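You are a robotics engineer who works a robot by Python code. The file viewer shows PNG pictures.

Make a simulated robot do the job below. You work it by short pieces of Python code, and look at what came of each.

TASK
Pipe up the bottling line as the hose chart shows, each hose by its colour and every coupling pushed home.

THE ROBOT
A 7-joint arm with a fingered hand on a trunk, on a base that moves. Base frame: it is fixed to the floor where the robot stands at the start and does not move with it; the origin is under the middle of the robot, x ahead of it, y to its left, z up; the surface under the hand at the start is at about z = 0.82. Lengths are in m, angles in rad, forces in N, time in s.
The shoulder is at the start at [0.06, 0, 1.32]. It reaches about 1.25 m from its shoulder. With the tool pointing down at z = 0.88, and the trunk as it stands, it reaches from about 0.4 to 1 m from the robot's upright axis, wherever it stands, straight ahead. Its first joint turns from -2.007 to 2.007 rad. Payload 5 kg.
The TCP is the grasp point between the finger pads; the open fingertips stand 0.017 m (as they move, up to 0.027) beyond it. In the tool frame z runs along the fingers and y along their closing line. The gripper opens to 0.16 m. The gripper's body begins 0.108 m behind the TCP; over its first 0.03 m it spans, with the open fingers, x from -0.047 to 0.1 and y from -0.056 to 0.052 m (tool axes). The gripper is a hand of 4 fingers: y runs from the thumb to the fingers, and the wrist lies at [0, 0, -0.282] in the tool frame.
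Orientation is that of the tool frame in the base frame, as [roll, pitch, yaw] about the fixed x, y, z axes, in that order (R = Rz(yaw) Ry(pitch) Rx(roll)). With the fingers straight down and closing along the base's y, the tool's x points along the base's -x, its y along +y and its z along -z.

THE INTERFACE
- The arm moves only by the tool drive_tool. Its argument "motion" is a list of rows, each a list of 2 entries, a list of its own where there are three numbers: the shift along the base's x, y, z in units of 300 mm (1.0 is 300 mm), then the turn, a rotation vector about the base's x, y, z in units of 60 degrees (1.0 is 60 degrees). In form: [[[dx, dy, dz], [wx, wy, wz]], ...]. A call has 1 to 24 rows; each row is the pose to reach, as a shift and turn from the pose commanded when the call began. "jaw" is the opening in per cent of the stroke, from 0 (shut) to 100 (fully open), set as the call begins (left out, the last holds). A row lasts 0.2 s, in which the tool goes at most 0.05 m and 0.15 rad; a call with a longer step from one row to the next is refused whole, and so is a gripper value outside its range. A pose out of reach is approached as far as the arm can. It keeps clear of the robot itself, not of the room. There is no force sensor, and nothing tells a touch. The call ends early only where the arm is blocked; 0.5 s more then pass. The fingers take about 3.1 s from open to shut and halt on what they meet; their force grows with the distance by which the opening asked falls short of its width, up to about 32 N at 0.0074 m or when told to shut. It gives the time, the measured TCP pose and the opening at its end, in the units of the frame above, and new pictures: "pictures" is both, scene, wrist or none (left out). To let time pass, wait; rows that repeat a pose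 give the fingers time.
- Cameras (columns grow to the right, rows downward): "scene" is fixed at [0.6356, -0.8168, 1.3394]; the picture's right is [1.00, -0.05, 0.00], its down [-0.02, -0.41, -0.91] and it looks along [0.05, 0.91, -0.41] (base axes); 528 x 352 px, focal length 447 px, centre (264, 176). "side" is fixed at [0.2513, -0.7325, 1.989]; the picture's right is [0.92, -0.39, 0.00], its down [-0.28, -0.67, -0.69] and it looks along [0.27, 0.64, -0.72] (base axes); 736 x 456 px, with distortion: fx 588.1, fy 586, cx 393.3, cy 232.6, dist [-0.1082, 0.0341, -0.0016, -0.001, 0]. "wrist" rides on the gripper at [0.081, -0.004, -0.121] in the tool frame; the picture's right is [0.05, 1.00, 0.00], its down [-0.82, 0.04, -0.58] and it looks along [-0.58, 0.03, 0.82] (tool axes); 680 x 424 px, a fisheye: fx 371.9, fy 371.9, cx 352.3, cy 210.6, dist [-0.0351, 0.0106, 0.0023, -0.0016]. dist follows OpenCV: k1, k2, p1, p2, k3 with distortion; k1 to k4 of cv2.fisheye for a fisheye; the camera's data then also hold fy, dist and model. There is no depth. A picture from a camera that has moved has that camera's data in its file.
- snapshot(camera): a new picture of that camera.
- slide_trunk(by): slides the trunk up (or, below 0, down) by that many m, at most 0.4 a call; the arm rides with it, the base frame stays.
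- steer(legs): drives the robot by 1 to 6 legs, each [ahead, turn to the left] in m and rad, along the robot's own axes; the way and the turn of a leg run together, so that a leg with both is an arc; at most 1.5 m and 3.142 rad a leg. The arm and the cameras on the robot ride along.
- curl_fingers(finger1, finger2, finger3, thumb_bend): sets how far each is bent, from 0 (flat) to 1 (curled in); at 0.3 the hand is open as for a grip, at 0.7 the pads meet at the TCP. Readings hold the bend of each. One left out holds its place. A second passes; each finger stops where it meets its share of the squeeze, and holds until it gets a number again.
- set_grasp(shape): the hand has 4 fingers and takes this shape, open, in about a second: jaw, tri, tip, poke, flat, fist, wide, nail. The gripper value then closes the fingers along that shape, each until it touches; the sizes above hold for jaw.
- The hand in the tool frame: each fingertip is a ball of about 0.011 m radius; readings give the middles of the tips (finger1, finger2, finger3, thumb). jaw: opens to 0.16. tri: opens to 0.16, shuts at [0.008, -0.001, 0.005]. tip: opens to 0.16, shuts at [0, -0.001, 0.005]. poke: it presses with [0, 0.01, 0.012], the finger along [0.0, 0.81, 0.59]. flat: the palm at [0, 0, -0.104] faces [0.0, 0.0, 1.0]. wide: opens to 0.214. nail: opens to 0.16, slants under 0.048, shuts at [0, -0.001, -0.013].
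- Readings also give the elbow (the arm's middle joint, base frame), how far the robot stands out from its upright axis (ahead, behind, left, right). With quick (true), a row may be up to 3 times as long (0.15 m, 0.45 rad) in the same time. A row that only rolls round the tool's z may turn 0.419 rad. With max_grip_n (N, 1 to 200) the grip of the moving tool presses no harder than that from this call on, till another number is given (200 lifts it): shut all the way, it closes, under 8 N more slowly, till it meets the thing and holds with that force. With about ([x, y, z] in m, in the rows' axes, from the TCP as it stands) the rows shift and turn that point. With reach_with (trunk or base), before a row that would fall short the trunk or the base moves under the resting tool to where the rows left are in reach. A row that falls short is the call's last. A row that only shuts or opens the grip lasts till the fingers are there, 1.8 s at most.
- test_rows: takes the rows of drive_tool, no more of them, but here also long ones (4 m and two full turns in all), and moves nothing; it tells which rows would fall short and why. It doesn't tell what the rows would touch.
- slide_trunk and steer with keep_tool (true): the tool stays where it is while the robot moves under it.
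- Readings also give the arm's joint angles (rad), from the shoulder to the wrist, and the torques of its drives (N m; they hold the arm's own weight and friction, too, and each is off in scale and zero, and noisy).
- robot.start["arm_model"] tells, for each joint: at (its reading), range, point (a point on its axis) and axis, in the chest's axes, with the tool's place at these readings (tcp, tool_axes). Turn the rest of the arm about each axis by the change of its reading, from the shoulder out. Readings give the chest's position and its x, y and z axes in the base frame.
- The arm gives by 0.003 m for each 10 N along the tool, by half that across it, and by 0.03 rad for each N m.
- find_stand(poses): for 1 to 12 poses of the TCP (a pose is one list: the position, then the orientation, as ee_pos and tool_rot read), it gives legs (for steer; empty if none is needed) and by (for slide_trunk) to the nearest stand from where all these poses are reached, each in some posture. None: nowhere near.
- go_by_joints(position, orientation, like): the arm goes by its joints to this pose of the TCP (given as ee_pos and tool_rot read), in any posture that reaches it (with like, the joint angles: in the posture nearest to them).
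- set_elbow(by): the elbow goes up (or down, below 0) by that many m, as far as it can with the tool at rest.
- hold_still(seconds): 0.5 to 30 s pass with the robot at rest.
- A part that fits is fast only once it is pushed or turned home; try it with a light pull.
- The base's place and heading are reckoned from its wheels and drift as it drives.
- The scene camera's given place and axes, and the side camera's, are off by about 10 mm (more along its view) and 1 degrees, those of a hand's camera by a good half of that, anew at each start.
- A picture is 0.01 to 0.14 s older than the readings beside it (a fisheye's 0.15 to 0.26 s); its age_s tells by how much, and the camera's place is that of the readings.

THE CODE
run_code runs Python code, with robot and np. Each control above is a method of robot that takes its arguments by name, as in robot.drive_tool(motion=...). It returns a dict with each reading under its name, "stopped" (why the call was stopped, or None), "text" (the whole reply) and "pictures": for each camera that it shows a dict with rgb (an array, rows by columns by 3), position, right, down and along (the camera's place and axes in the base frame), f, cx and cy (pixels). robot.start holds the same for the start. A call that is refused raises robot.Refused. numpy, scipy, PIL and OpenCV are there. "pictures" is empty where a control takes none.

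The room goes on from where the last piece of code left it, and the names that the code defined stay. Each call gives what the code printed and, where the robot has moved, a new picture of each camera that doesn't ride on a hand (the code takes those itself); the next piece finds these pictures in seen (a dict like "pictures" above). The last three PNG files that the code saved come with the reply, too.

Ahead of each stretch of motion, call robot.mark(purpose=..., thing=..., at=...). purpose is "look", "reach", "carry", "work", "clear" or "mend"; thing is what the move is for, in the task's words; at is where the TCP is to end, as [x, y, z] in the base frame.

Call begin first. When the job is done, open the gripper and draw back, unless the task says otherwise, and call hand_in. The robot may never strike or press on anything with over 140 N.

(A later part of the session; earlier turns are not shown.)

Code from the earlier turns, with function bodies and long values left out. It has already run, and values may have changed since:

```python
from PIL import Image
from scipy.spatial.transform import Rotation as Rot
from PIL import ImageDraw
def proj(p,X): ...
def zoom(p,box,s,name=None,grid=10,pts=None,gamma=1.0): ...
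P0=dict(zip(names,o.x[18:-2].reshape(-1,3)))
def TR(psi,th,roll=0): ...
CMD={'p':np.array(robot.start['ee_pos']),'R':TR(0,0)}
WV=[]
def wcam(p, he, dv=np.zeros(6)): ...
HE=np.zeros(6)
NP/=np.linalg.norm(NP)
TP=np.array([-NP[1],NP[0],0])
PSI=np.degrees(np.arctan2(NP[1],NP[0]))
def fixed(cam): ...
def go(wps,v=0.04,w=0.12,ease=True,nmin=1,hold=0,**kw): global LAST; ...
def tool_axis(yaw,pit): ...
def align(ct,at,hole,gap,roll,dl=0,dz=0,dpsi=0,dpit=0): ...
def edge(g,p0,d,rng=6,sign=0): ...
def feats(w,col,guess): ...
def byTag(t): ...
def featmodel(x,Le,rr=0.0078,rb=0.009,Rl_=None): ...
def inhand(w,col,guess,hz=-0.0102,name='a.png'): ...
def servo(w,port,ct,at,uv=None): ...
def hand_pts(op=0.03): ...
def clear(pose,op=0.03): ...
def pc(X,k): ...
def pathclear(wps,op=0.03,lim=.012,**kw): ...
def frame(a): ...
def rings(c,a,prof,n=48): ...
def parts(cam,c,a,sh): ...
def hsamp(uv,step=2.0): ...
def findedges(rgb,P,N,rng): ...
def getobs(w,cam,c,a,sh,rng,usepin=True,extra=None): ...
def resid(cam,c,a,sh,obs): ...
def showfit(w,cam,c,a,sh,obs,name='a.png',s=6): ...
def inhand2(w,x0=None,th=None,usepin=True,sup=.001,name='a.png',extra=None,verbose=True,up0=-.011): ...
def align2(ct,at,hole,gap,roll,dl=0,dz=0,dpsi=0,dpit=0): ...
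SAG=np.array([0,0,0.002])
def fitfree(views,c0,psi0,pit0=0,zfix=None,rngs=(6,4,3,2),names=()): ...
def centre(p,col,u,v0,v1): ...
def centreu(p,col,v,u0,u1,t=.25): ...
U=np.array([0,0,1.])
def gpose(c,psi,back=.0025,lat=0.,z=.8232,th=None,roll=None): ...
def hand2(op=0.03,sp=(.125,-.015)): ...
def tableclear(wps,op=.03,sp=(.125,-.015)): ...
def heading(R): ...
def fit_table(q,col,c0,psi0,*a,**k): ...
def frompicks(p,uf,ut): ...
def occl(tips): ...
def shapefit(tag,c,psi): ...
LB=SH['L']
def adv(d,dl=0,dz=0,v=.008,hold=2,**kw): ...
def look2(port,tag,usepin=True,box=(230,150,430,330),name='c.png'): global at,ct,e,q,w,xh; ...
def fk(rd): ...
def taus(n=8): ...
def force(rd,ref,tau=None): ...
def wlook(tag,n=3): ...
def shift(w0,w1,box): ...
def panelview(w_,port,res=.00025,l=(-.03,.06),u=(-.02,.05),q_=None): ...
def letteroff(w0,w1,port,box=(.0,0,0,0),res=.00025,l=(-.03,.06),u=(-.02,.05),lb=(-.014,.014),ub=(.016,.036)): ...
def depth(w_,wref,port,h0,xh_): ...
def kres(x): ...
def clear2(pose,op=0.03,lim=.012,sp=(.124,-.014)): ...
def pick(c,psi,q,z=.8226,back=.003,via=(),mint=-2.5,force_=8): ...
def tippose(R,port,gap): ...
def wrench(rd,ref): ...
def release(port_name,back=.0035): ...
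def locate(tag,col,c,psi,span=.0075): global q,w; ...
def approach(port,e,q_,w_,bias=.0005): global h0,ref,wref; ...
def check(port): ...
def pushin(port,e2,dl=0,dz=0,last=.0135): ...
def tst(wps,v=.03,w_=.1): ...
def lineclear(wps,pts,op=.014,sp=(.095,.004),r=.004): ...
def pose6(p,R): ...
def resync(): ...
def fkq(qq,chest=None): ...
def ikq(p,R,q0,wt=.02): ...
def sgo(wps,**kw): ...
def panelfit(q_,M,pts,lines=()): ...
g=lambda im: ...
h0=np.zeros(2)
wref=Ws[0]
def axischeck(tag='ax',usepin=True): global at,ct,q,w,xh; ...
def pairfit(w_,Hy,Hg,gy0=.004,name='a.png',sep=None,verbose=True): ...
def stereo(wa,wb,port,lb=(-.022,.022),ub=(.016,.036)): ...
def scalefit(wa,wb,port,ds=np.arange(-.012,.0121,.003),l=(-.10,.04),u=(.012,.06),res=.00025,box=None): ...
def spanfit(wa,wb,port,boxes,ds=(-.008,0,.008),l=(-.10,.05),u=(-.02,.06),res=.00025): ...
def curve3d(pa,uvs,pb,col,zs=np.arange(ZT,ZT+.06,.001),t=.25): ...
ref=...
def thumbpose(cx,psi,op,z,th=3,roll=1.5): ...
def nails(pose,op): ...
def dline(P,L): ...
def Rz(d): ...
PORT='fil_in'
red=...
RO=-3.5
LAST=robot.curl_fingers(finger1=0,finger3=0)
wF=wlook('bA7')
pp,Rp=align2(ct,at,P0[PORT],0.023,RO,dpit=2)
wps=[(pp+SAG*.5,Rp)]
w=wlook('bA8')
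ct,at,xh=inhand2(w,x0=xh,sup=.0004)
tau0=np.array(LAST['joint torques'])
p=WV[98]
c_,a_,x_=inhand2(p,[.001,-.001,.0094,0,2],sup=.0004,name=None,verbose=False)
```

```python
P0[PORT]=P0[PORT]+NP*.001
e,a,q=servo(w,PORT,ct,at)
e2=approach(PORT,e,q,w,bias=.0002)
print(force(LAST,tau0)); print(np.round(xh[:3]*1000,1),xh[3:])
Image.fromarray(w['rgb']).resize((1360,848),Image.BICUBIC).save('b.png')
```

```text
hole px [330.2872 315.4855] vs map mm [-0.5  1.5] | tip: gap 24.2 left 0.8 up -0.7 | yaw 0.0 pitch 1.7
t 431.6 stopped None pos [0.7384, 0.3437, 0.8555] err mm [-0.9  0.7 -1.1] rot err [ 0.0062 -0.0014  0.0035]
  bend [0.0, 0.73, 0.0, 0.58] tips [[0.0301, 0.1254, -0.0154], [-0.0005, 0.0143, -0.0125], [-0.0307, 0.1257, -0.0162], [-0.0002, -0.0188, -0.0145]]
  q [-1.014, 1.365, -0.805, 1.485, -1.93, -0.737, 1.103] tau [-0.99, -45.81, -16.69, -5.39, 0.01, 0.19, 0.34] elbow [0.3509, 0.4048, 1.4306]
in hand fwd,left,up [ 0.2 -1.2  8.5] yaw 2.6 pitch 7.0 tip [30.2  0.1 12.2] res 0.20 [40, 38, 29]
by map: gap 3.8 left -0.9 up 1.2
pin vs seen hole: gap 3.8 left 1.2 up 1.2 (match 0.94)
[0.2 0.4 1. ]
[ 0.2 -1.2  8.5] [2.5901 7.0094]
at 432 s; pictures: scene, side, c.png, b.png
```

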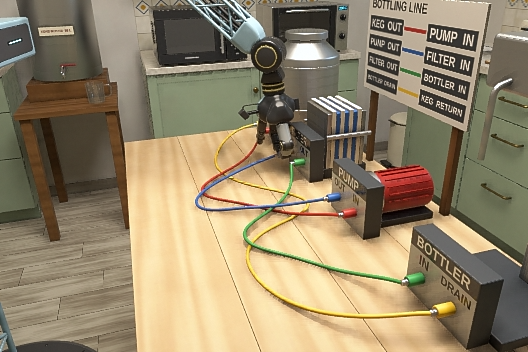

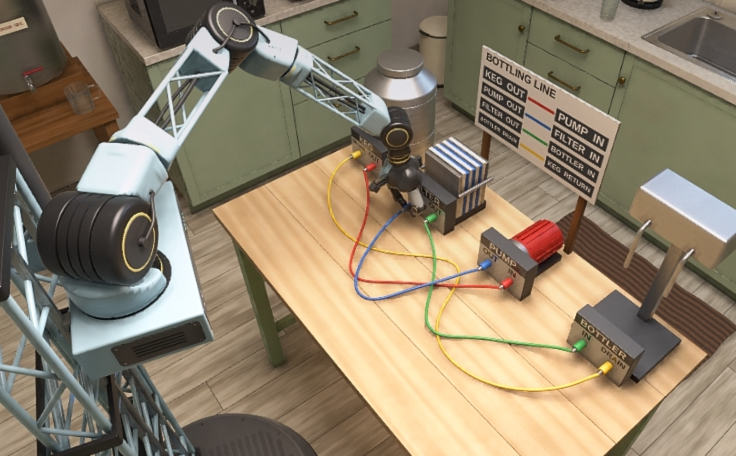

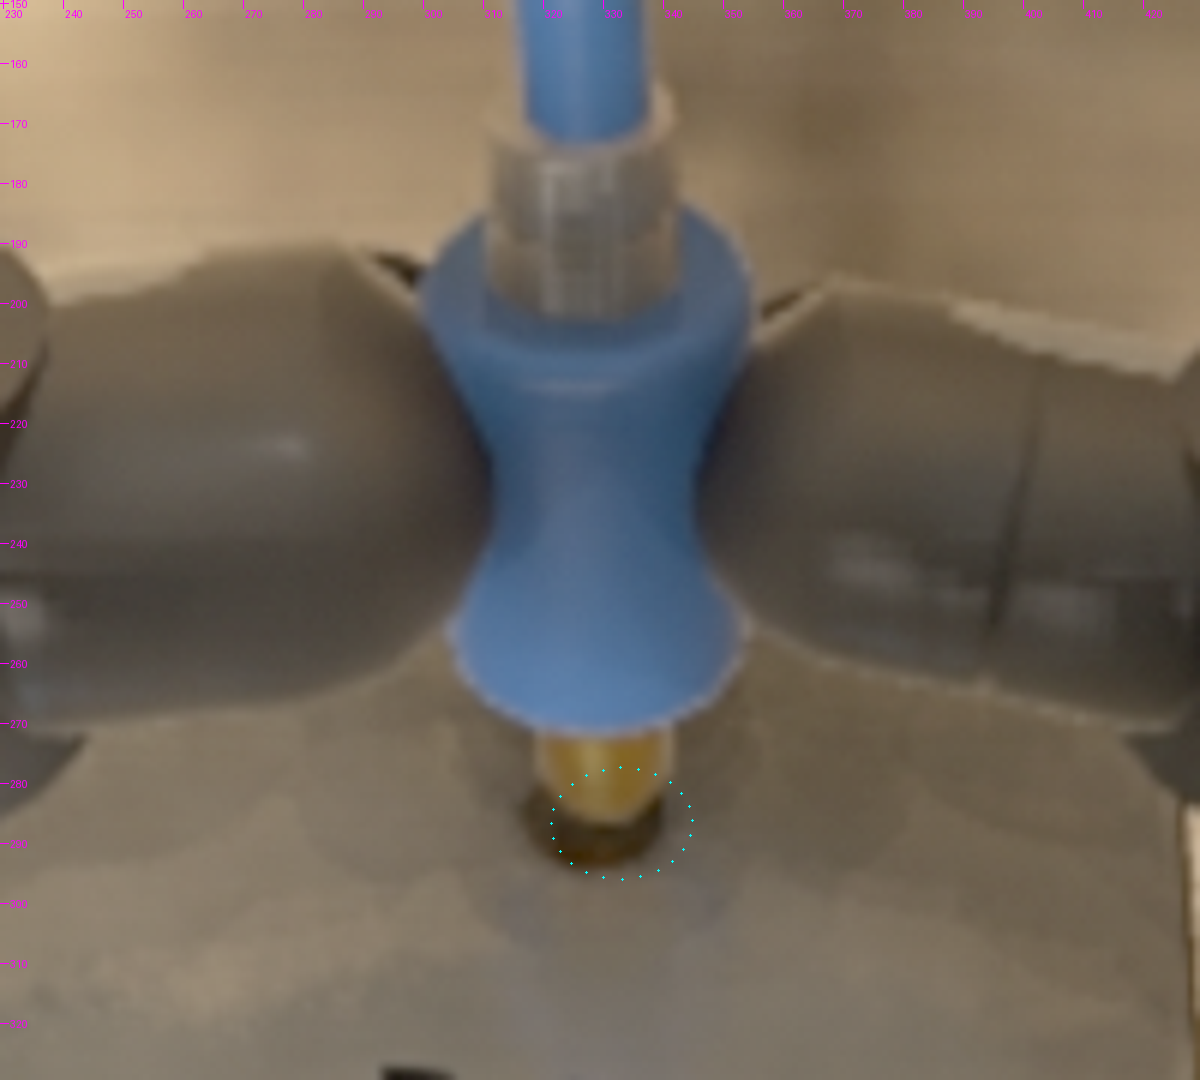

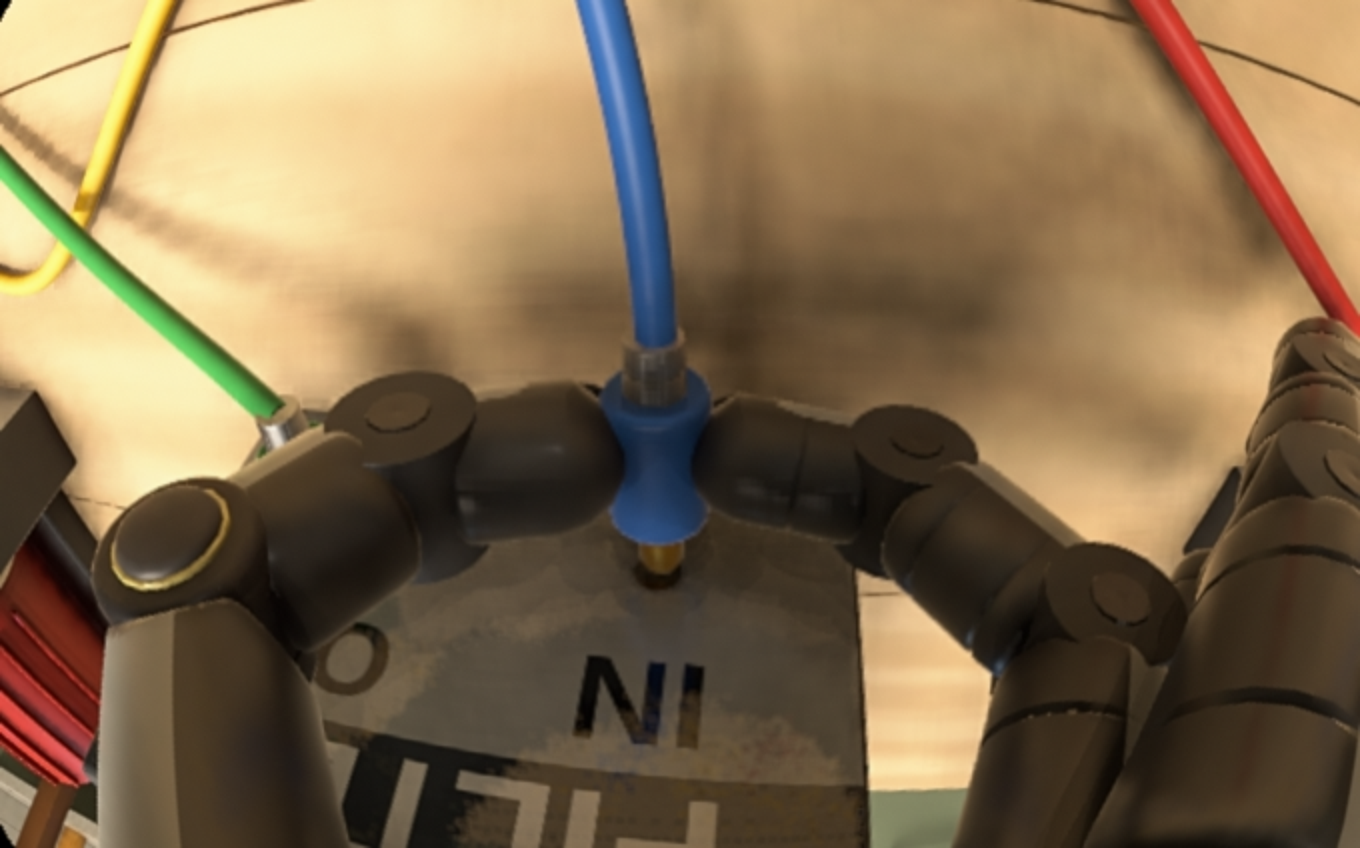

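```python
robot.mark(purpose='work',thing='blue hose coupling into FILTER IN',at=[0.758,0.348,0.856])
p=CMD['p']-TP*.0009-U*.0007
go([(p+NP*.0015,CMD['R']),(p+NP*.0118+U*.0003,CMD['R'])],v=.004,hold=2)
print(force(LAST,ref),force(LAST,tau0))
C,T=axischeck(usepin=False); d=depth(w,wref,PORT,h0,xh)
```

```text
t 433.1 stopped None pos [0.7491, 0.3455, 0.8554] err mm [-1.9  0.4 -0.8] rot err [ 0.0062 -0.0014  0.0045]
  bend [0.0, 0.73, 0.0, 0.58] tips [[0.0301, 0.1254, -0.0154], [-0.0005, 0.0143, -0.0125], [-0.0307, 0.1257, -0.0162], [-0.0002, -0.0188, -0.0145]]
  q [-1.004, 1.377, -0.813, 1.454, -1.941, -0.752, 1.117] tau [1.15, -46.2, -19.33, -5.92, 0.31, 1.74, 0.25] elbow [0.3587, 0.4006, 1.4205]
[ 5.5 -1.8 -1.7] [ 5.7 -1.4 -0.6]
in hand fwd,left,up [ 0.6 -1.   8.5] yaw 2.8 pitch 10.1 tip [30.3  0.4 13.9] res 0.21 [42, 0, 27]
by map: gap -7.7 left -0.5 up 3.2
  centre n,y,up [-22.3  -1.3  -1.2] tip [7.7 0.3 1.8] cmd-tcp [ 1.9 -0.7 -0.1] match 0.87
body front to panel 7.1 mm (ray shift -0.6, match 0.87)
at 433 s; pictures: scene, side, c.png
```

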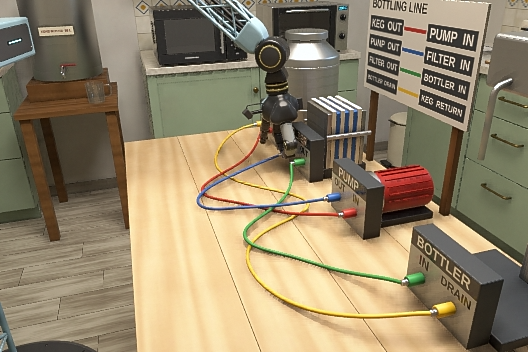

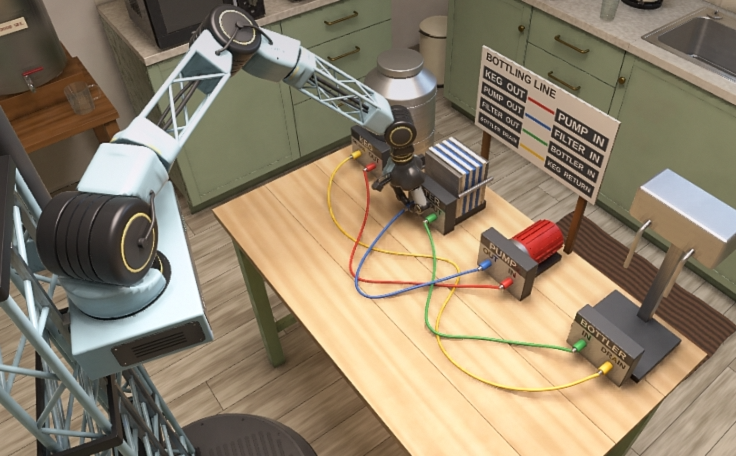

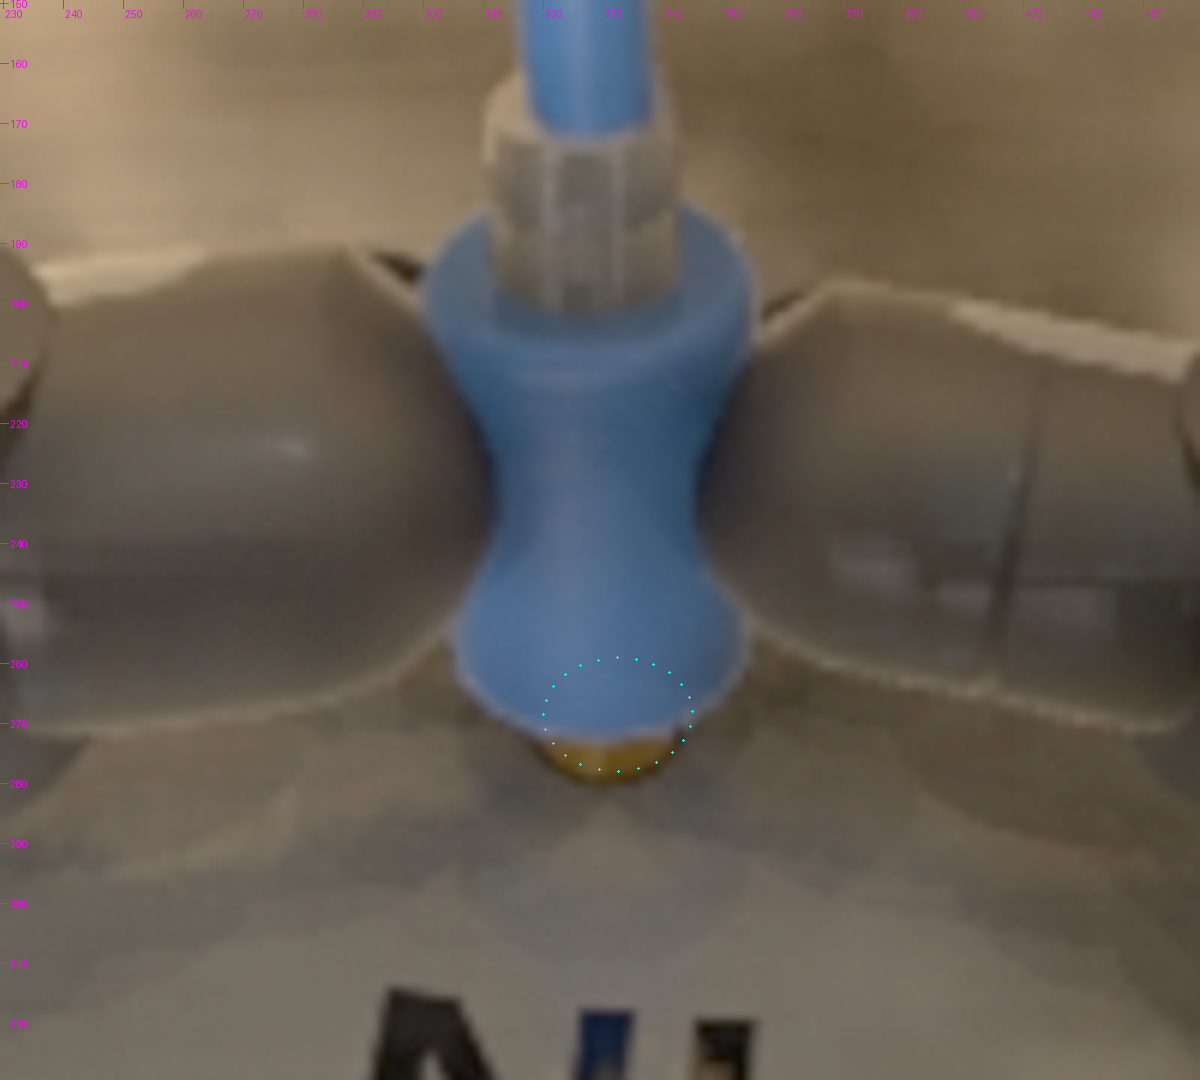

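```python
def tiltabout(p,R,deg,pt):
    ax=-R[:,1]; Rv=Rot.from_rotvec(ax*np.radians(deg)).as_matrix(); c=p+R@pt
    return c+Rv@(p-c),Rv@R
pn,Rn=tiltabout(CMD['p'],CMD['R'],1.7,ct)
print('tilt now/new',np.degrees(np.arcsin(CMD['R'][:,2]@NP)),np.degrees(np.arcsin(Rn[:,2]@NP)))
pn=pn+U*.0018+TP*.0007
print(clear2((pn+NP*(.0071-.0019-.001),Rn),.014))
assert Rn[:,2]@NP>CMD['R'][:,2]@NP
go([(pn+NP*.0025,Rn)],v=.002,w=.02,hold=2)
print(force(LAST,ref),force(LAST,tau0))
C,T=axischeck(usepin=False); d=depth(w,wref,PORT,h0,xh)
```

```text
tilt now/new 5.471514899445762 7.169572513174916
{'fil/f2': 4.7, 'fil/f3': 4.1, 'fil/thumb': 5.8, 'plates/box': 6.9}
t 434.3 stopped None pos [0.7504, 0.3455, 0.8567] err mm [-3.  -0.9 -1.3] rot err [-0.0028  0.0034  0.0028]
  bend [0.0, 0.73, 0.0, 0.58] tips [[0.0301, 0.1254, -0.0154], [-0.0005, 0.0143, -0.0125], [-0.0307, 0.1257, -0.0162], [-0.0002, -0.0188, -0.0145]]
  q [-1.012, 1.374, -0.813, 1.466, -1.927, -0.724, 1.11] tau [1.05, -49.73, -20.92, -6.61, 0.27, 1.98, 0.29] elbow [0.3518, 0.4033, 1.423]
[ 5.6 -1.9  3.3] [ 5.8 -1.5  4.3]
in hand fwd,left,up [ 0.4 -1.1  8.6] yaw 2.6 pitch 8.2 tip [30.2  0.3 12.9] res 0.21 [40, 0, 28]
by map: gap -8.7 left -0.9 up 4.2
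  centre n,y,up [-21.4  -1.   -0.2] tip [8.7 0.5 2.5] cmd-tcp [3.2 0.3 0.6] match 0.84
body front to panel 5.3 mm (ray shift -1.3, match 0.84)
at 434 s; pictures: scene, side, c.png
```

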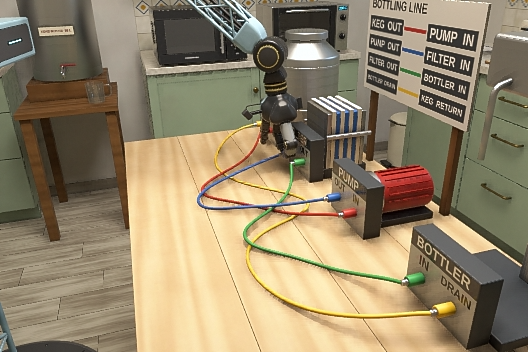

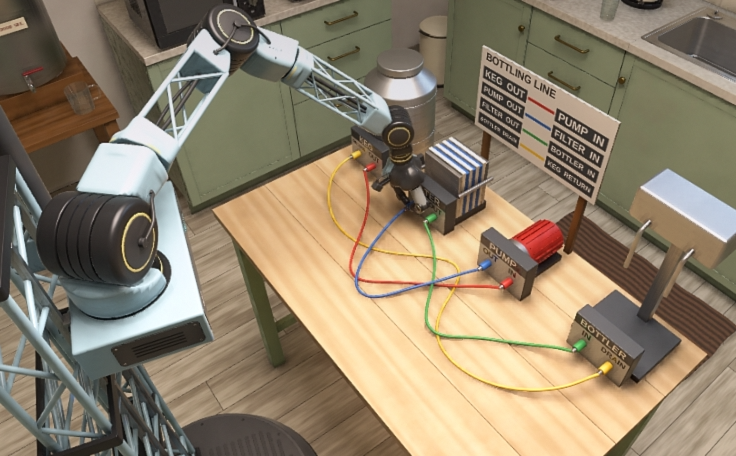

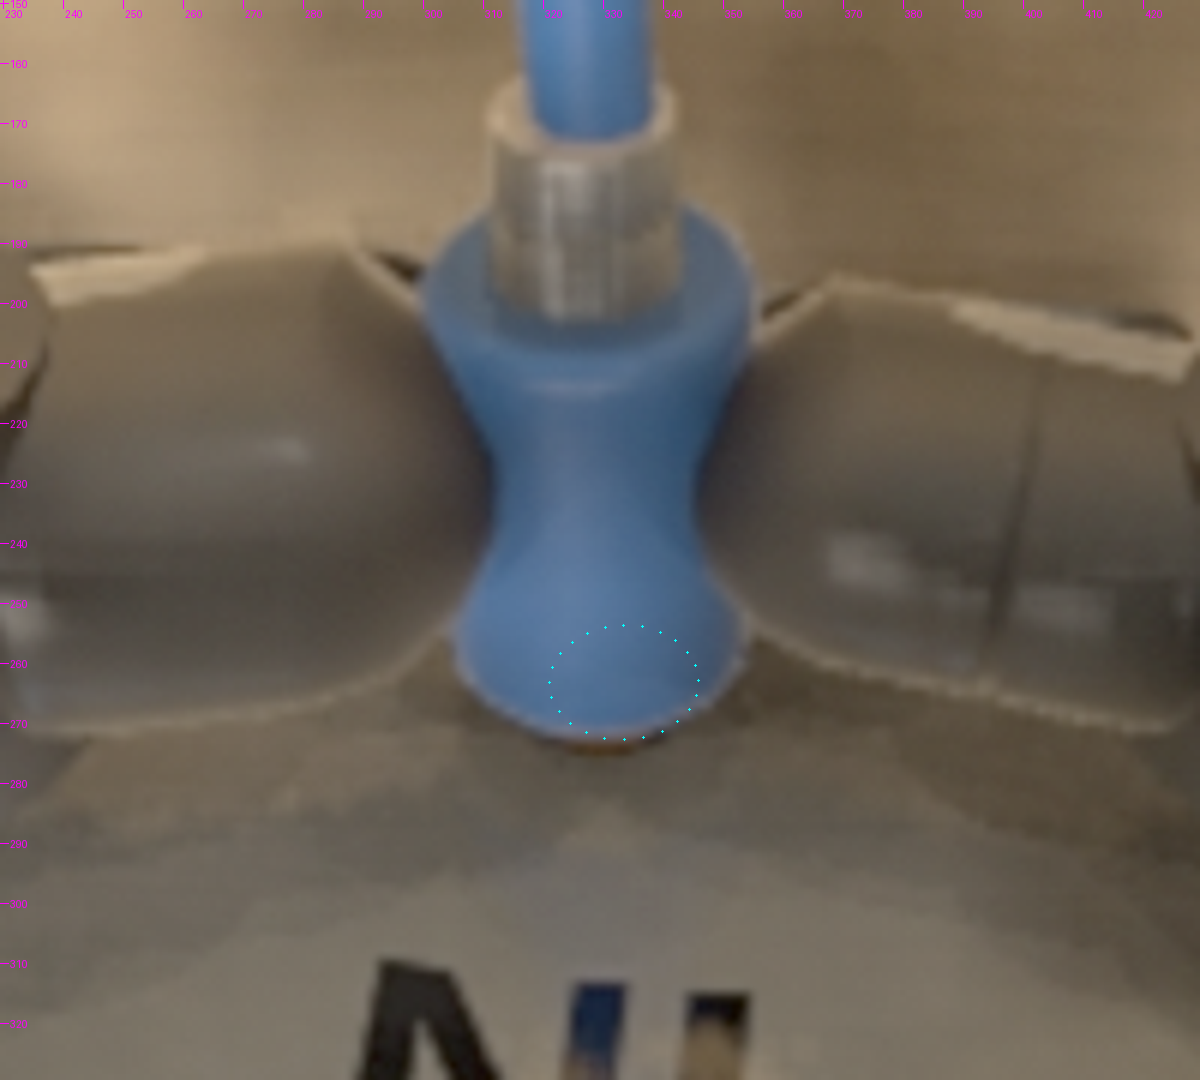

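```python
adv(.0112,dl=.0003,dz=.0006,v=.004,hold=2)
print(force(LAST,ref),force(LAST,tau0))
C,T=axischeck(usepin=False); d=depth(w,wref,PORT,h0,xh)
Image.fromarray(w['rgb']).resize((1360,848),Image.BICUBIC).save('b.png')
```

```text
t 435.5 stopped None pos [0.7574, 0.3474, 0.8582] err mm [-6.8 -2.2 -0.4] rot err [-0.0026  0.0024 -0.0002]
  bend [0.0, 0.73, 0.0, 0.58] tips [[0.0301, 0.1254, -0.0154], [-0.0005, 0.0143, -0.0125], [-0.0307, 0.1257, -0.0162], [-0.0002, -0.0188, -0.0145]]
  q [-1.005, 1.384, -0.822, 1.44, -1.937, -0.738, 1.129] tau [2.09, -52.0, -22.99, -10.69, 1.12, 4.74, 0.27] elbow [0.3579, 0.4029, 1.4198]
[16.9 -2.  -0.1] [17.  -1.6  0.9]
in hand fwd,left,up [-0.7 -1.3  8.5] yaw 1.3 pitch 5.0 tip [29.4 -0.7 11.2] res 0.20 [41, 0, 29]
by map: gap -14.8 left -2.0 up 2.4
  centre n,y,up [-15.4  -0.6   0.8] tip [14.8  0.1  1.8] cmd-tcp [7.4 0.8 1.3] match 0.76
body front to panel -0.2 mm (ray shift -0.7, match 0.76)
at 436 s; pictures: scene, side, c.png, b.png
```

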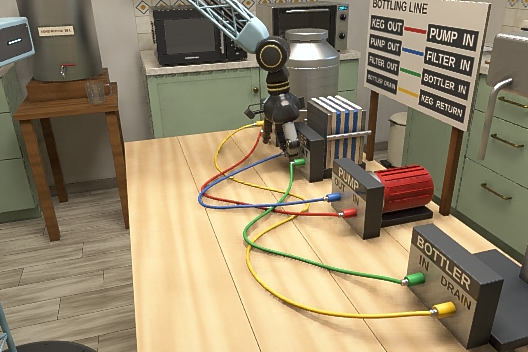

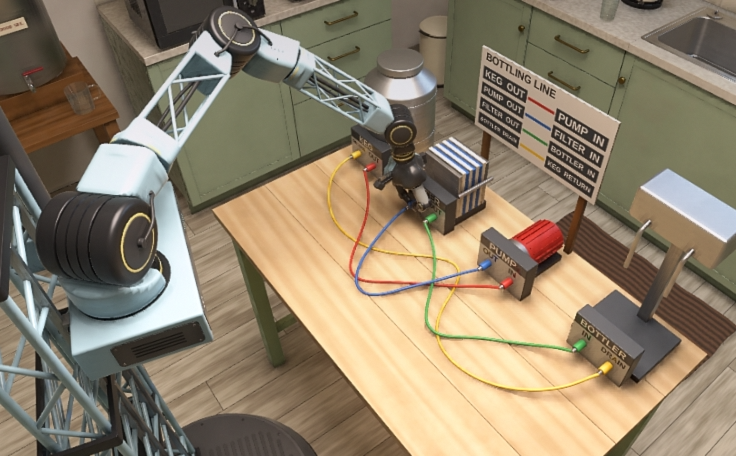

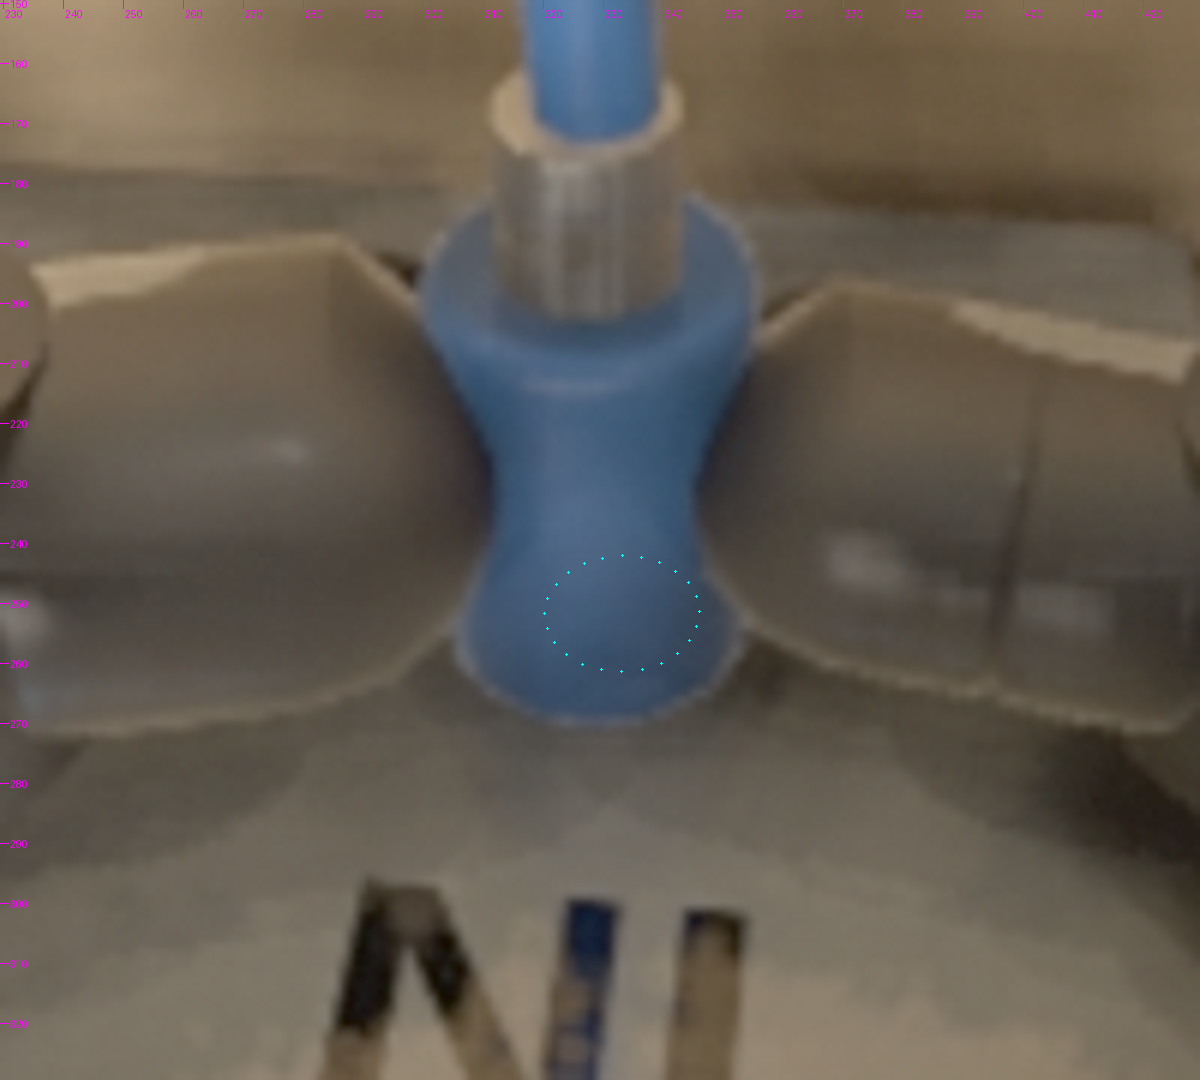

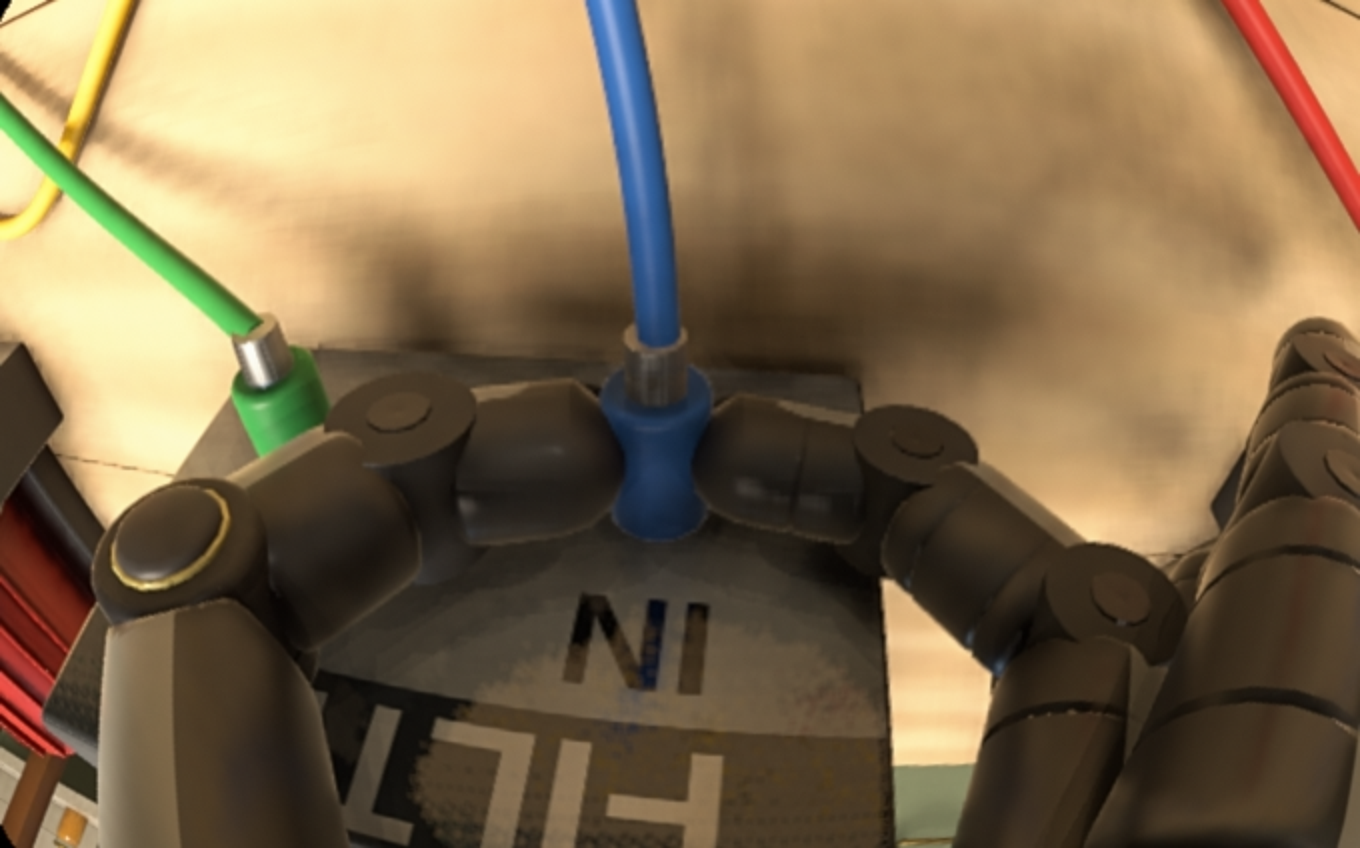

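```python
adv(-.0115,v=.006,hold=2)
print(force(LAST,ref),force(LAST,tau0))
C,T=axischeck('pull',usepin=False); d=depth(w,wref,PORT,h0,xh)
```

```text
t 436.4 stopped None pos [0.7558, 0.3476, 0.8582] err mm [ 2.7  1.  -0.4] rot err [-0.0041  0.0001  0.0036]
  bend [0.0, 0.73, 0.0, 0.58] tips [[0.0301, 0.1254, -0.0154], [0.0, 0.0148, -0.0111], [-0.0307, 0.1257, -0.0162], [-0.0002, -0.0188, -0.0145]]
  q [-1.011, 1.377, -0.82, 1.454, -1.932, -0.73, 1.119] tau [-2.22, -44.28, -12.88, -2.68, -0.61, -2.34, 0.25] elbow [0.3582, 0.4047, 1.42]
[-9.6  1.3  2. ] [-9.4  1.7  3. ]
in hand fwd,left,up [-0.3 -1.2  8.6] yaw 1.7 pitch 4.6 tip [29.8 -0.3 11. ] res 0.23 [40, 0, 30]
by map: gap -13.4 left -1.5 up 3.3
  centre n,y,up [-16.8  -0.3   2. ] tip [13.4  0.6  2.8] cmd-tcp [-2.4  0.3  0.5] match 0.76
body front to panel -0.1 mm (ray shift -2.2, match 0.76)
at 436 s; pictures: scene, side, c.png
```

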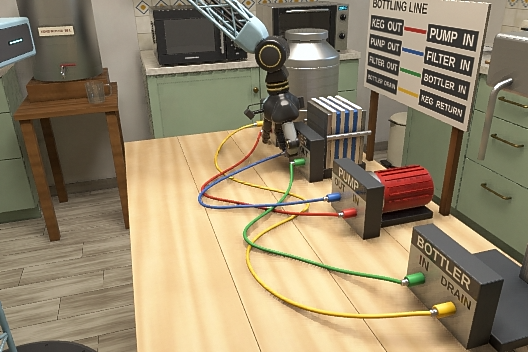

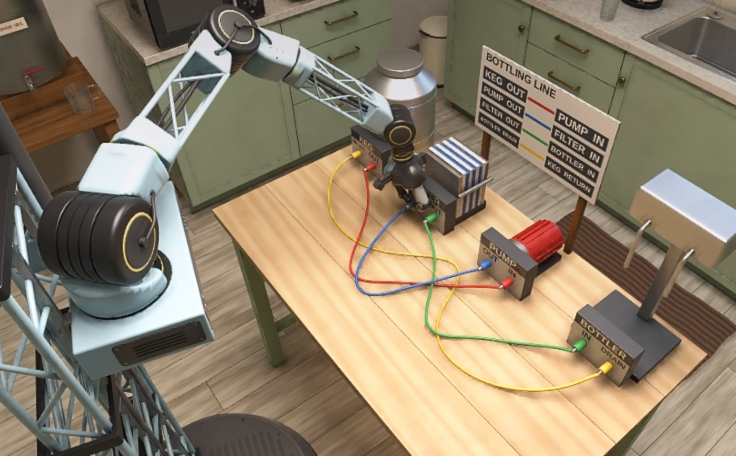

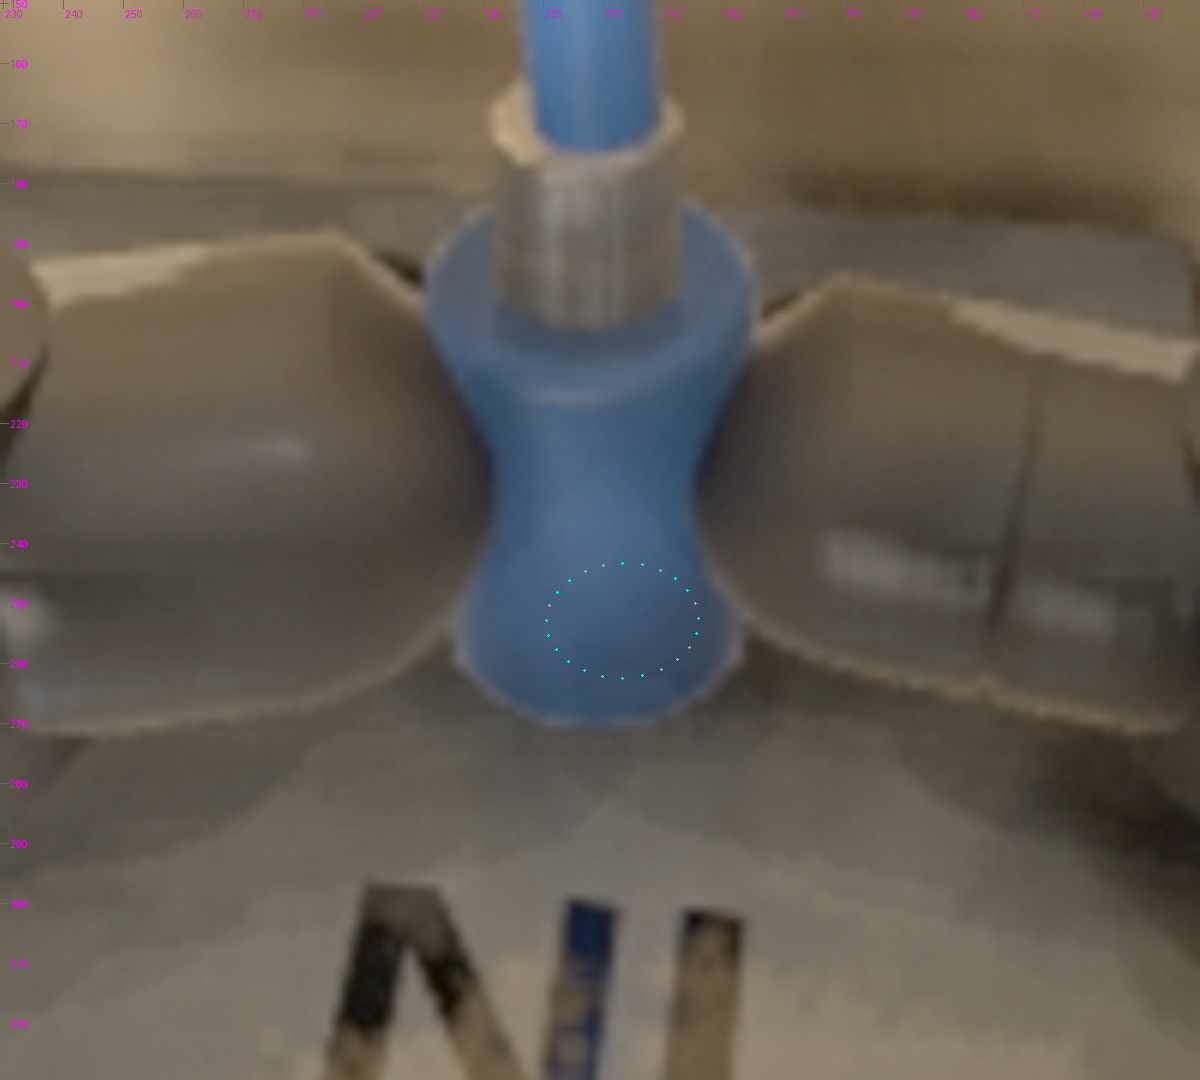

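```python
release('blue hose coupling at FILTER IN',back=-.0024)
p=CMD['p'].copy(); R=CMD['R'].copy()
wps=[(p-NP*.006+U*.005,R),(p-NP*.018+U*.036,R)]
print(lineclear(wps,red,op=.029,sp=(.125,-.015)),lineclear(wps,[P0['fil_out'],P0['fil_out']-NP*.03],op=.029,sp=(.125,-.015),r=.009),pathclear(wps,op=.029))
sgo(wps,op=.029,minc=1,v=.012)
w=wlook('relA'); Image.fromarray(w['rgb']).resize((1360,848),Image.BICUBIC).save('c.png')
x=pairfit(w,P0[PORT],P0[PORT]-TP*.0762,gy0=0)
```

```text
t 437.5 stopped None pos [0.7544, 0.3481, 0.8578] err mm [-1.   0.8 -0.8] rot err [-0.0041  0.0001  0.0036]
  bend [0.04, 0.69, 0.0, 0.53] tips [[0.0302, 0.1204, -0.0116], [0.0008, 0.0232, -0.0104], [-0.0307, 0.1257, -0.0162], [-0.0003, -0.026, -0.0137]]
  q [-1.012, 1.377, -0.819, 1.456, -1.93, -0.73, 1.119] tau [-0.85, -45.78, -16.23, -5.97, -0.06, 0.25, 0.33] elbow [0.3532, 0.4027, 1.422]
{'f1': 20} {'thumb': 9} {'fil/f2': (9.7, [0.75, 0.346, 0.863]), 'fil/f3': (7.6, [0.75, 0.346, 0.863]), 'fil/thumb': (11.2, [0.75, 0.346, 0.863])}
near: {'fil/f2': (9.7, [0.75, 0.346, 0.863]), 'fil/f3': (7.9, [0.75, 0.346, 0.863]), 'fil/thumb': (11.2, [0.75, 0.346, 0.863])} table: {}
t 439.0 stopped None pos [0.7369, 0.3434, 0.8945] err mm [-1.1  0.7 -0.1] rot err [-0.0019 -0.0005  0.0018]
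  bend [0.04, 0.68, 0.0, 0.53] tips [[0.0302, 0.1223, -0.0119], [0.0002, 0.025, -0.0115], [-0.0303, 0.1248, -0.0152], [0.0005, -0.0267, -0.0137]]
  q [-1.047, 1.309, -0.834, 1.545, -1.934, -0.73, 1.089] tau [-0.93, -44.45, -16.8, -5.28, -0.07, 0.17, 0.28] elbow [0.3345, 0.4101, 1.4572]
panel offset [-0.7 -1.8  1.6] gap -0.8 angles [-0.6  3.9 -0.3  0.3] [80, 26]
at 439 s; pictures: scene, side, c.png, a.png, b.png
```

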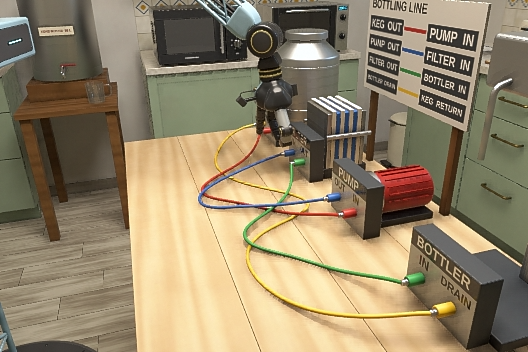

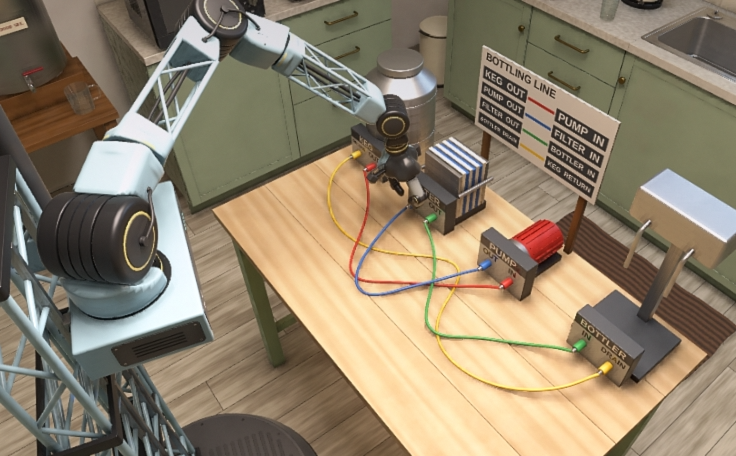

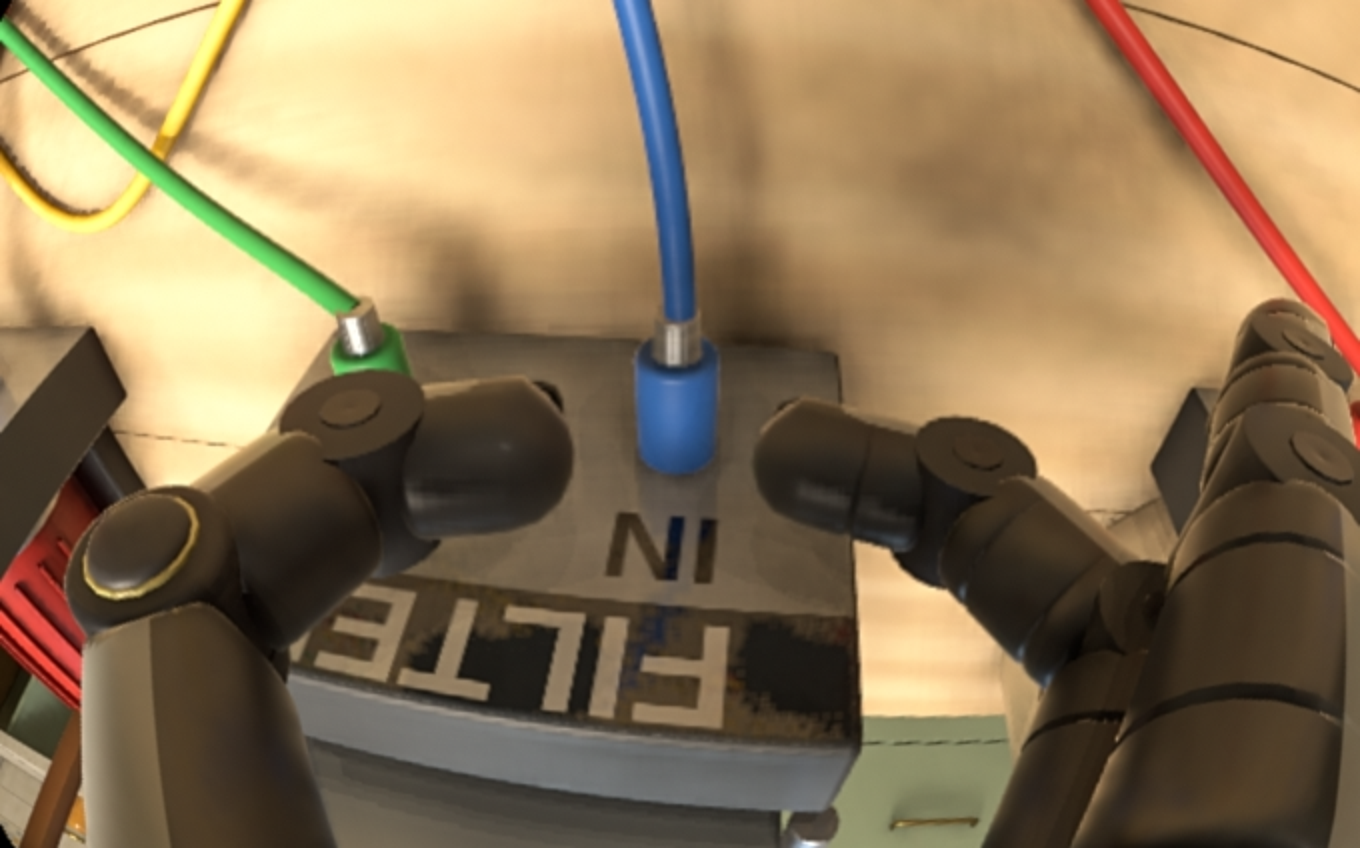

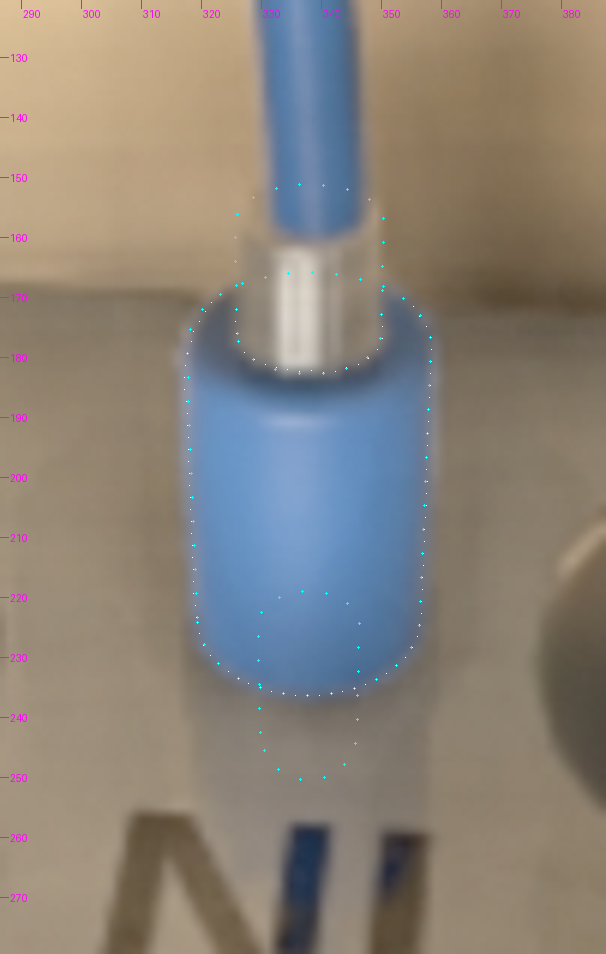

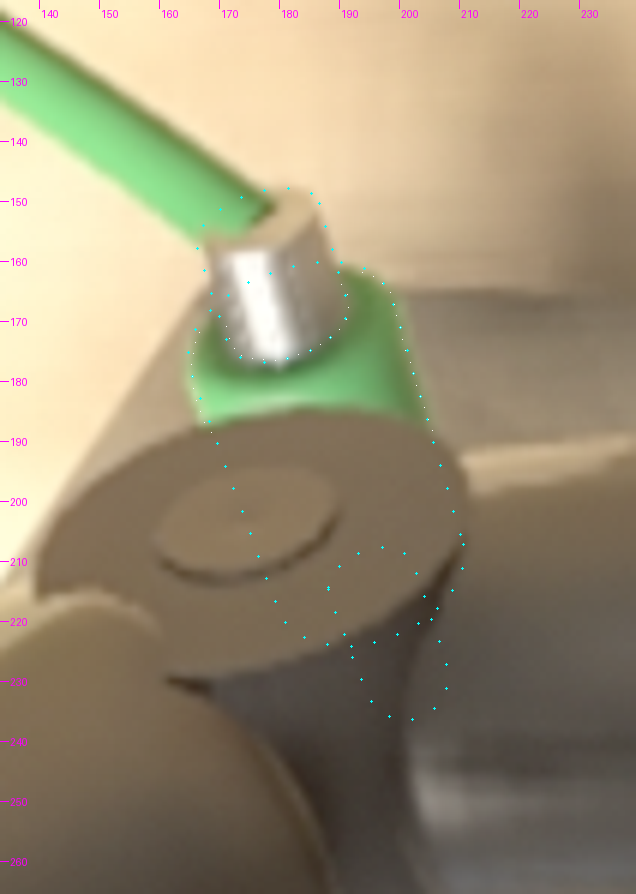

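```python
robot.mark(purpose='clear',thing='hand away from the bottling line',at=[0.52,0.27,1.04])
p=CMD['p'].copy()
wps=[(p-NP*.06+U*.06,CMD['R']),(np.array([.52,.27,1.04]),TR(PSI,7,0))]
sgo(wps,op=.06,v=.035,jaw=100)
print(LAST['grip_width'])
sc=fixed('scene'); sd=fixed('side')
Image.fromarray(sd['rgb']).resize((1472,912),Image.BICUBIC).save('a.png')
names=['keg_ret','keg_out','fil_in','fil_out','pump_out','pump_in','bot_in','bot_drain']
def tiles(p,r=16,s=10):
    T=[]
    for n in names:
        u,v=proj(p,P0[n]-NP*.012)[0]; u,v=int(round(u)),int(round(v))
        im=zoom(p,(u-r,v-r,u+r,v+r),s,None,grid=0,pts=proj(p,np.array([P0[n]-NP*LB]))); ImageDraw.Draw(im).text((4,4),n,fill=(255,255,255)); T.append(np.array(im))
    return Image.fromarray(np.vstack([np.hstack(T[:4]),np.hstack(T[4:])]))
tiles(sc,20,8).save('b.png'); tiles(sd,20,8).save('c.png')
```

```text
t 441.5 stopped None pos [0.5187, 0.2696, 1.0398] err mm [-1.3 -0.4 -0.2] rot err [ 0.0015 -0.0036  0.0034]
  bend [0.02, 0.3, 0.0, 0.3] tips [[0.0296, 0.1234, -0.0142], [0.0001, 0.0908, 0.006], [-0.0303, 0.1248, -0.0152], [-0.0001, -0.0922, 0.0054]]
  q [-1.281, 0.819, -0.867, 2.243, -1.824, -0.564, 0.712] tau [-0.69, -31.84, -12.03, -5.5, 0.09, 0.03, 0.32] elbow [0.2061, 0.3592, 1.6761]
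0.1599
at 441 s; pictures: scene, side, a.png, b.png, c.png
```

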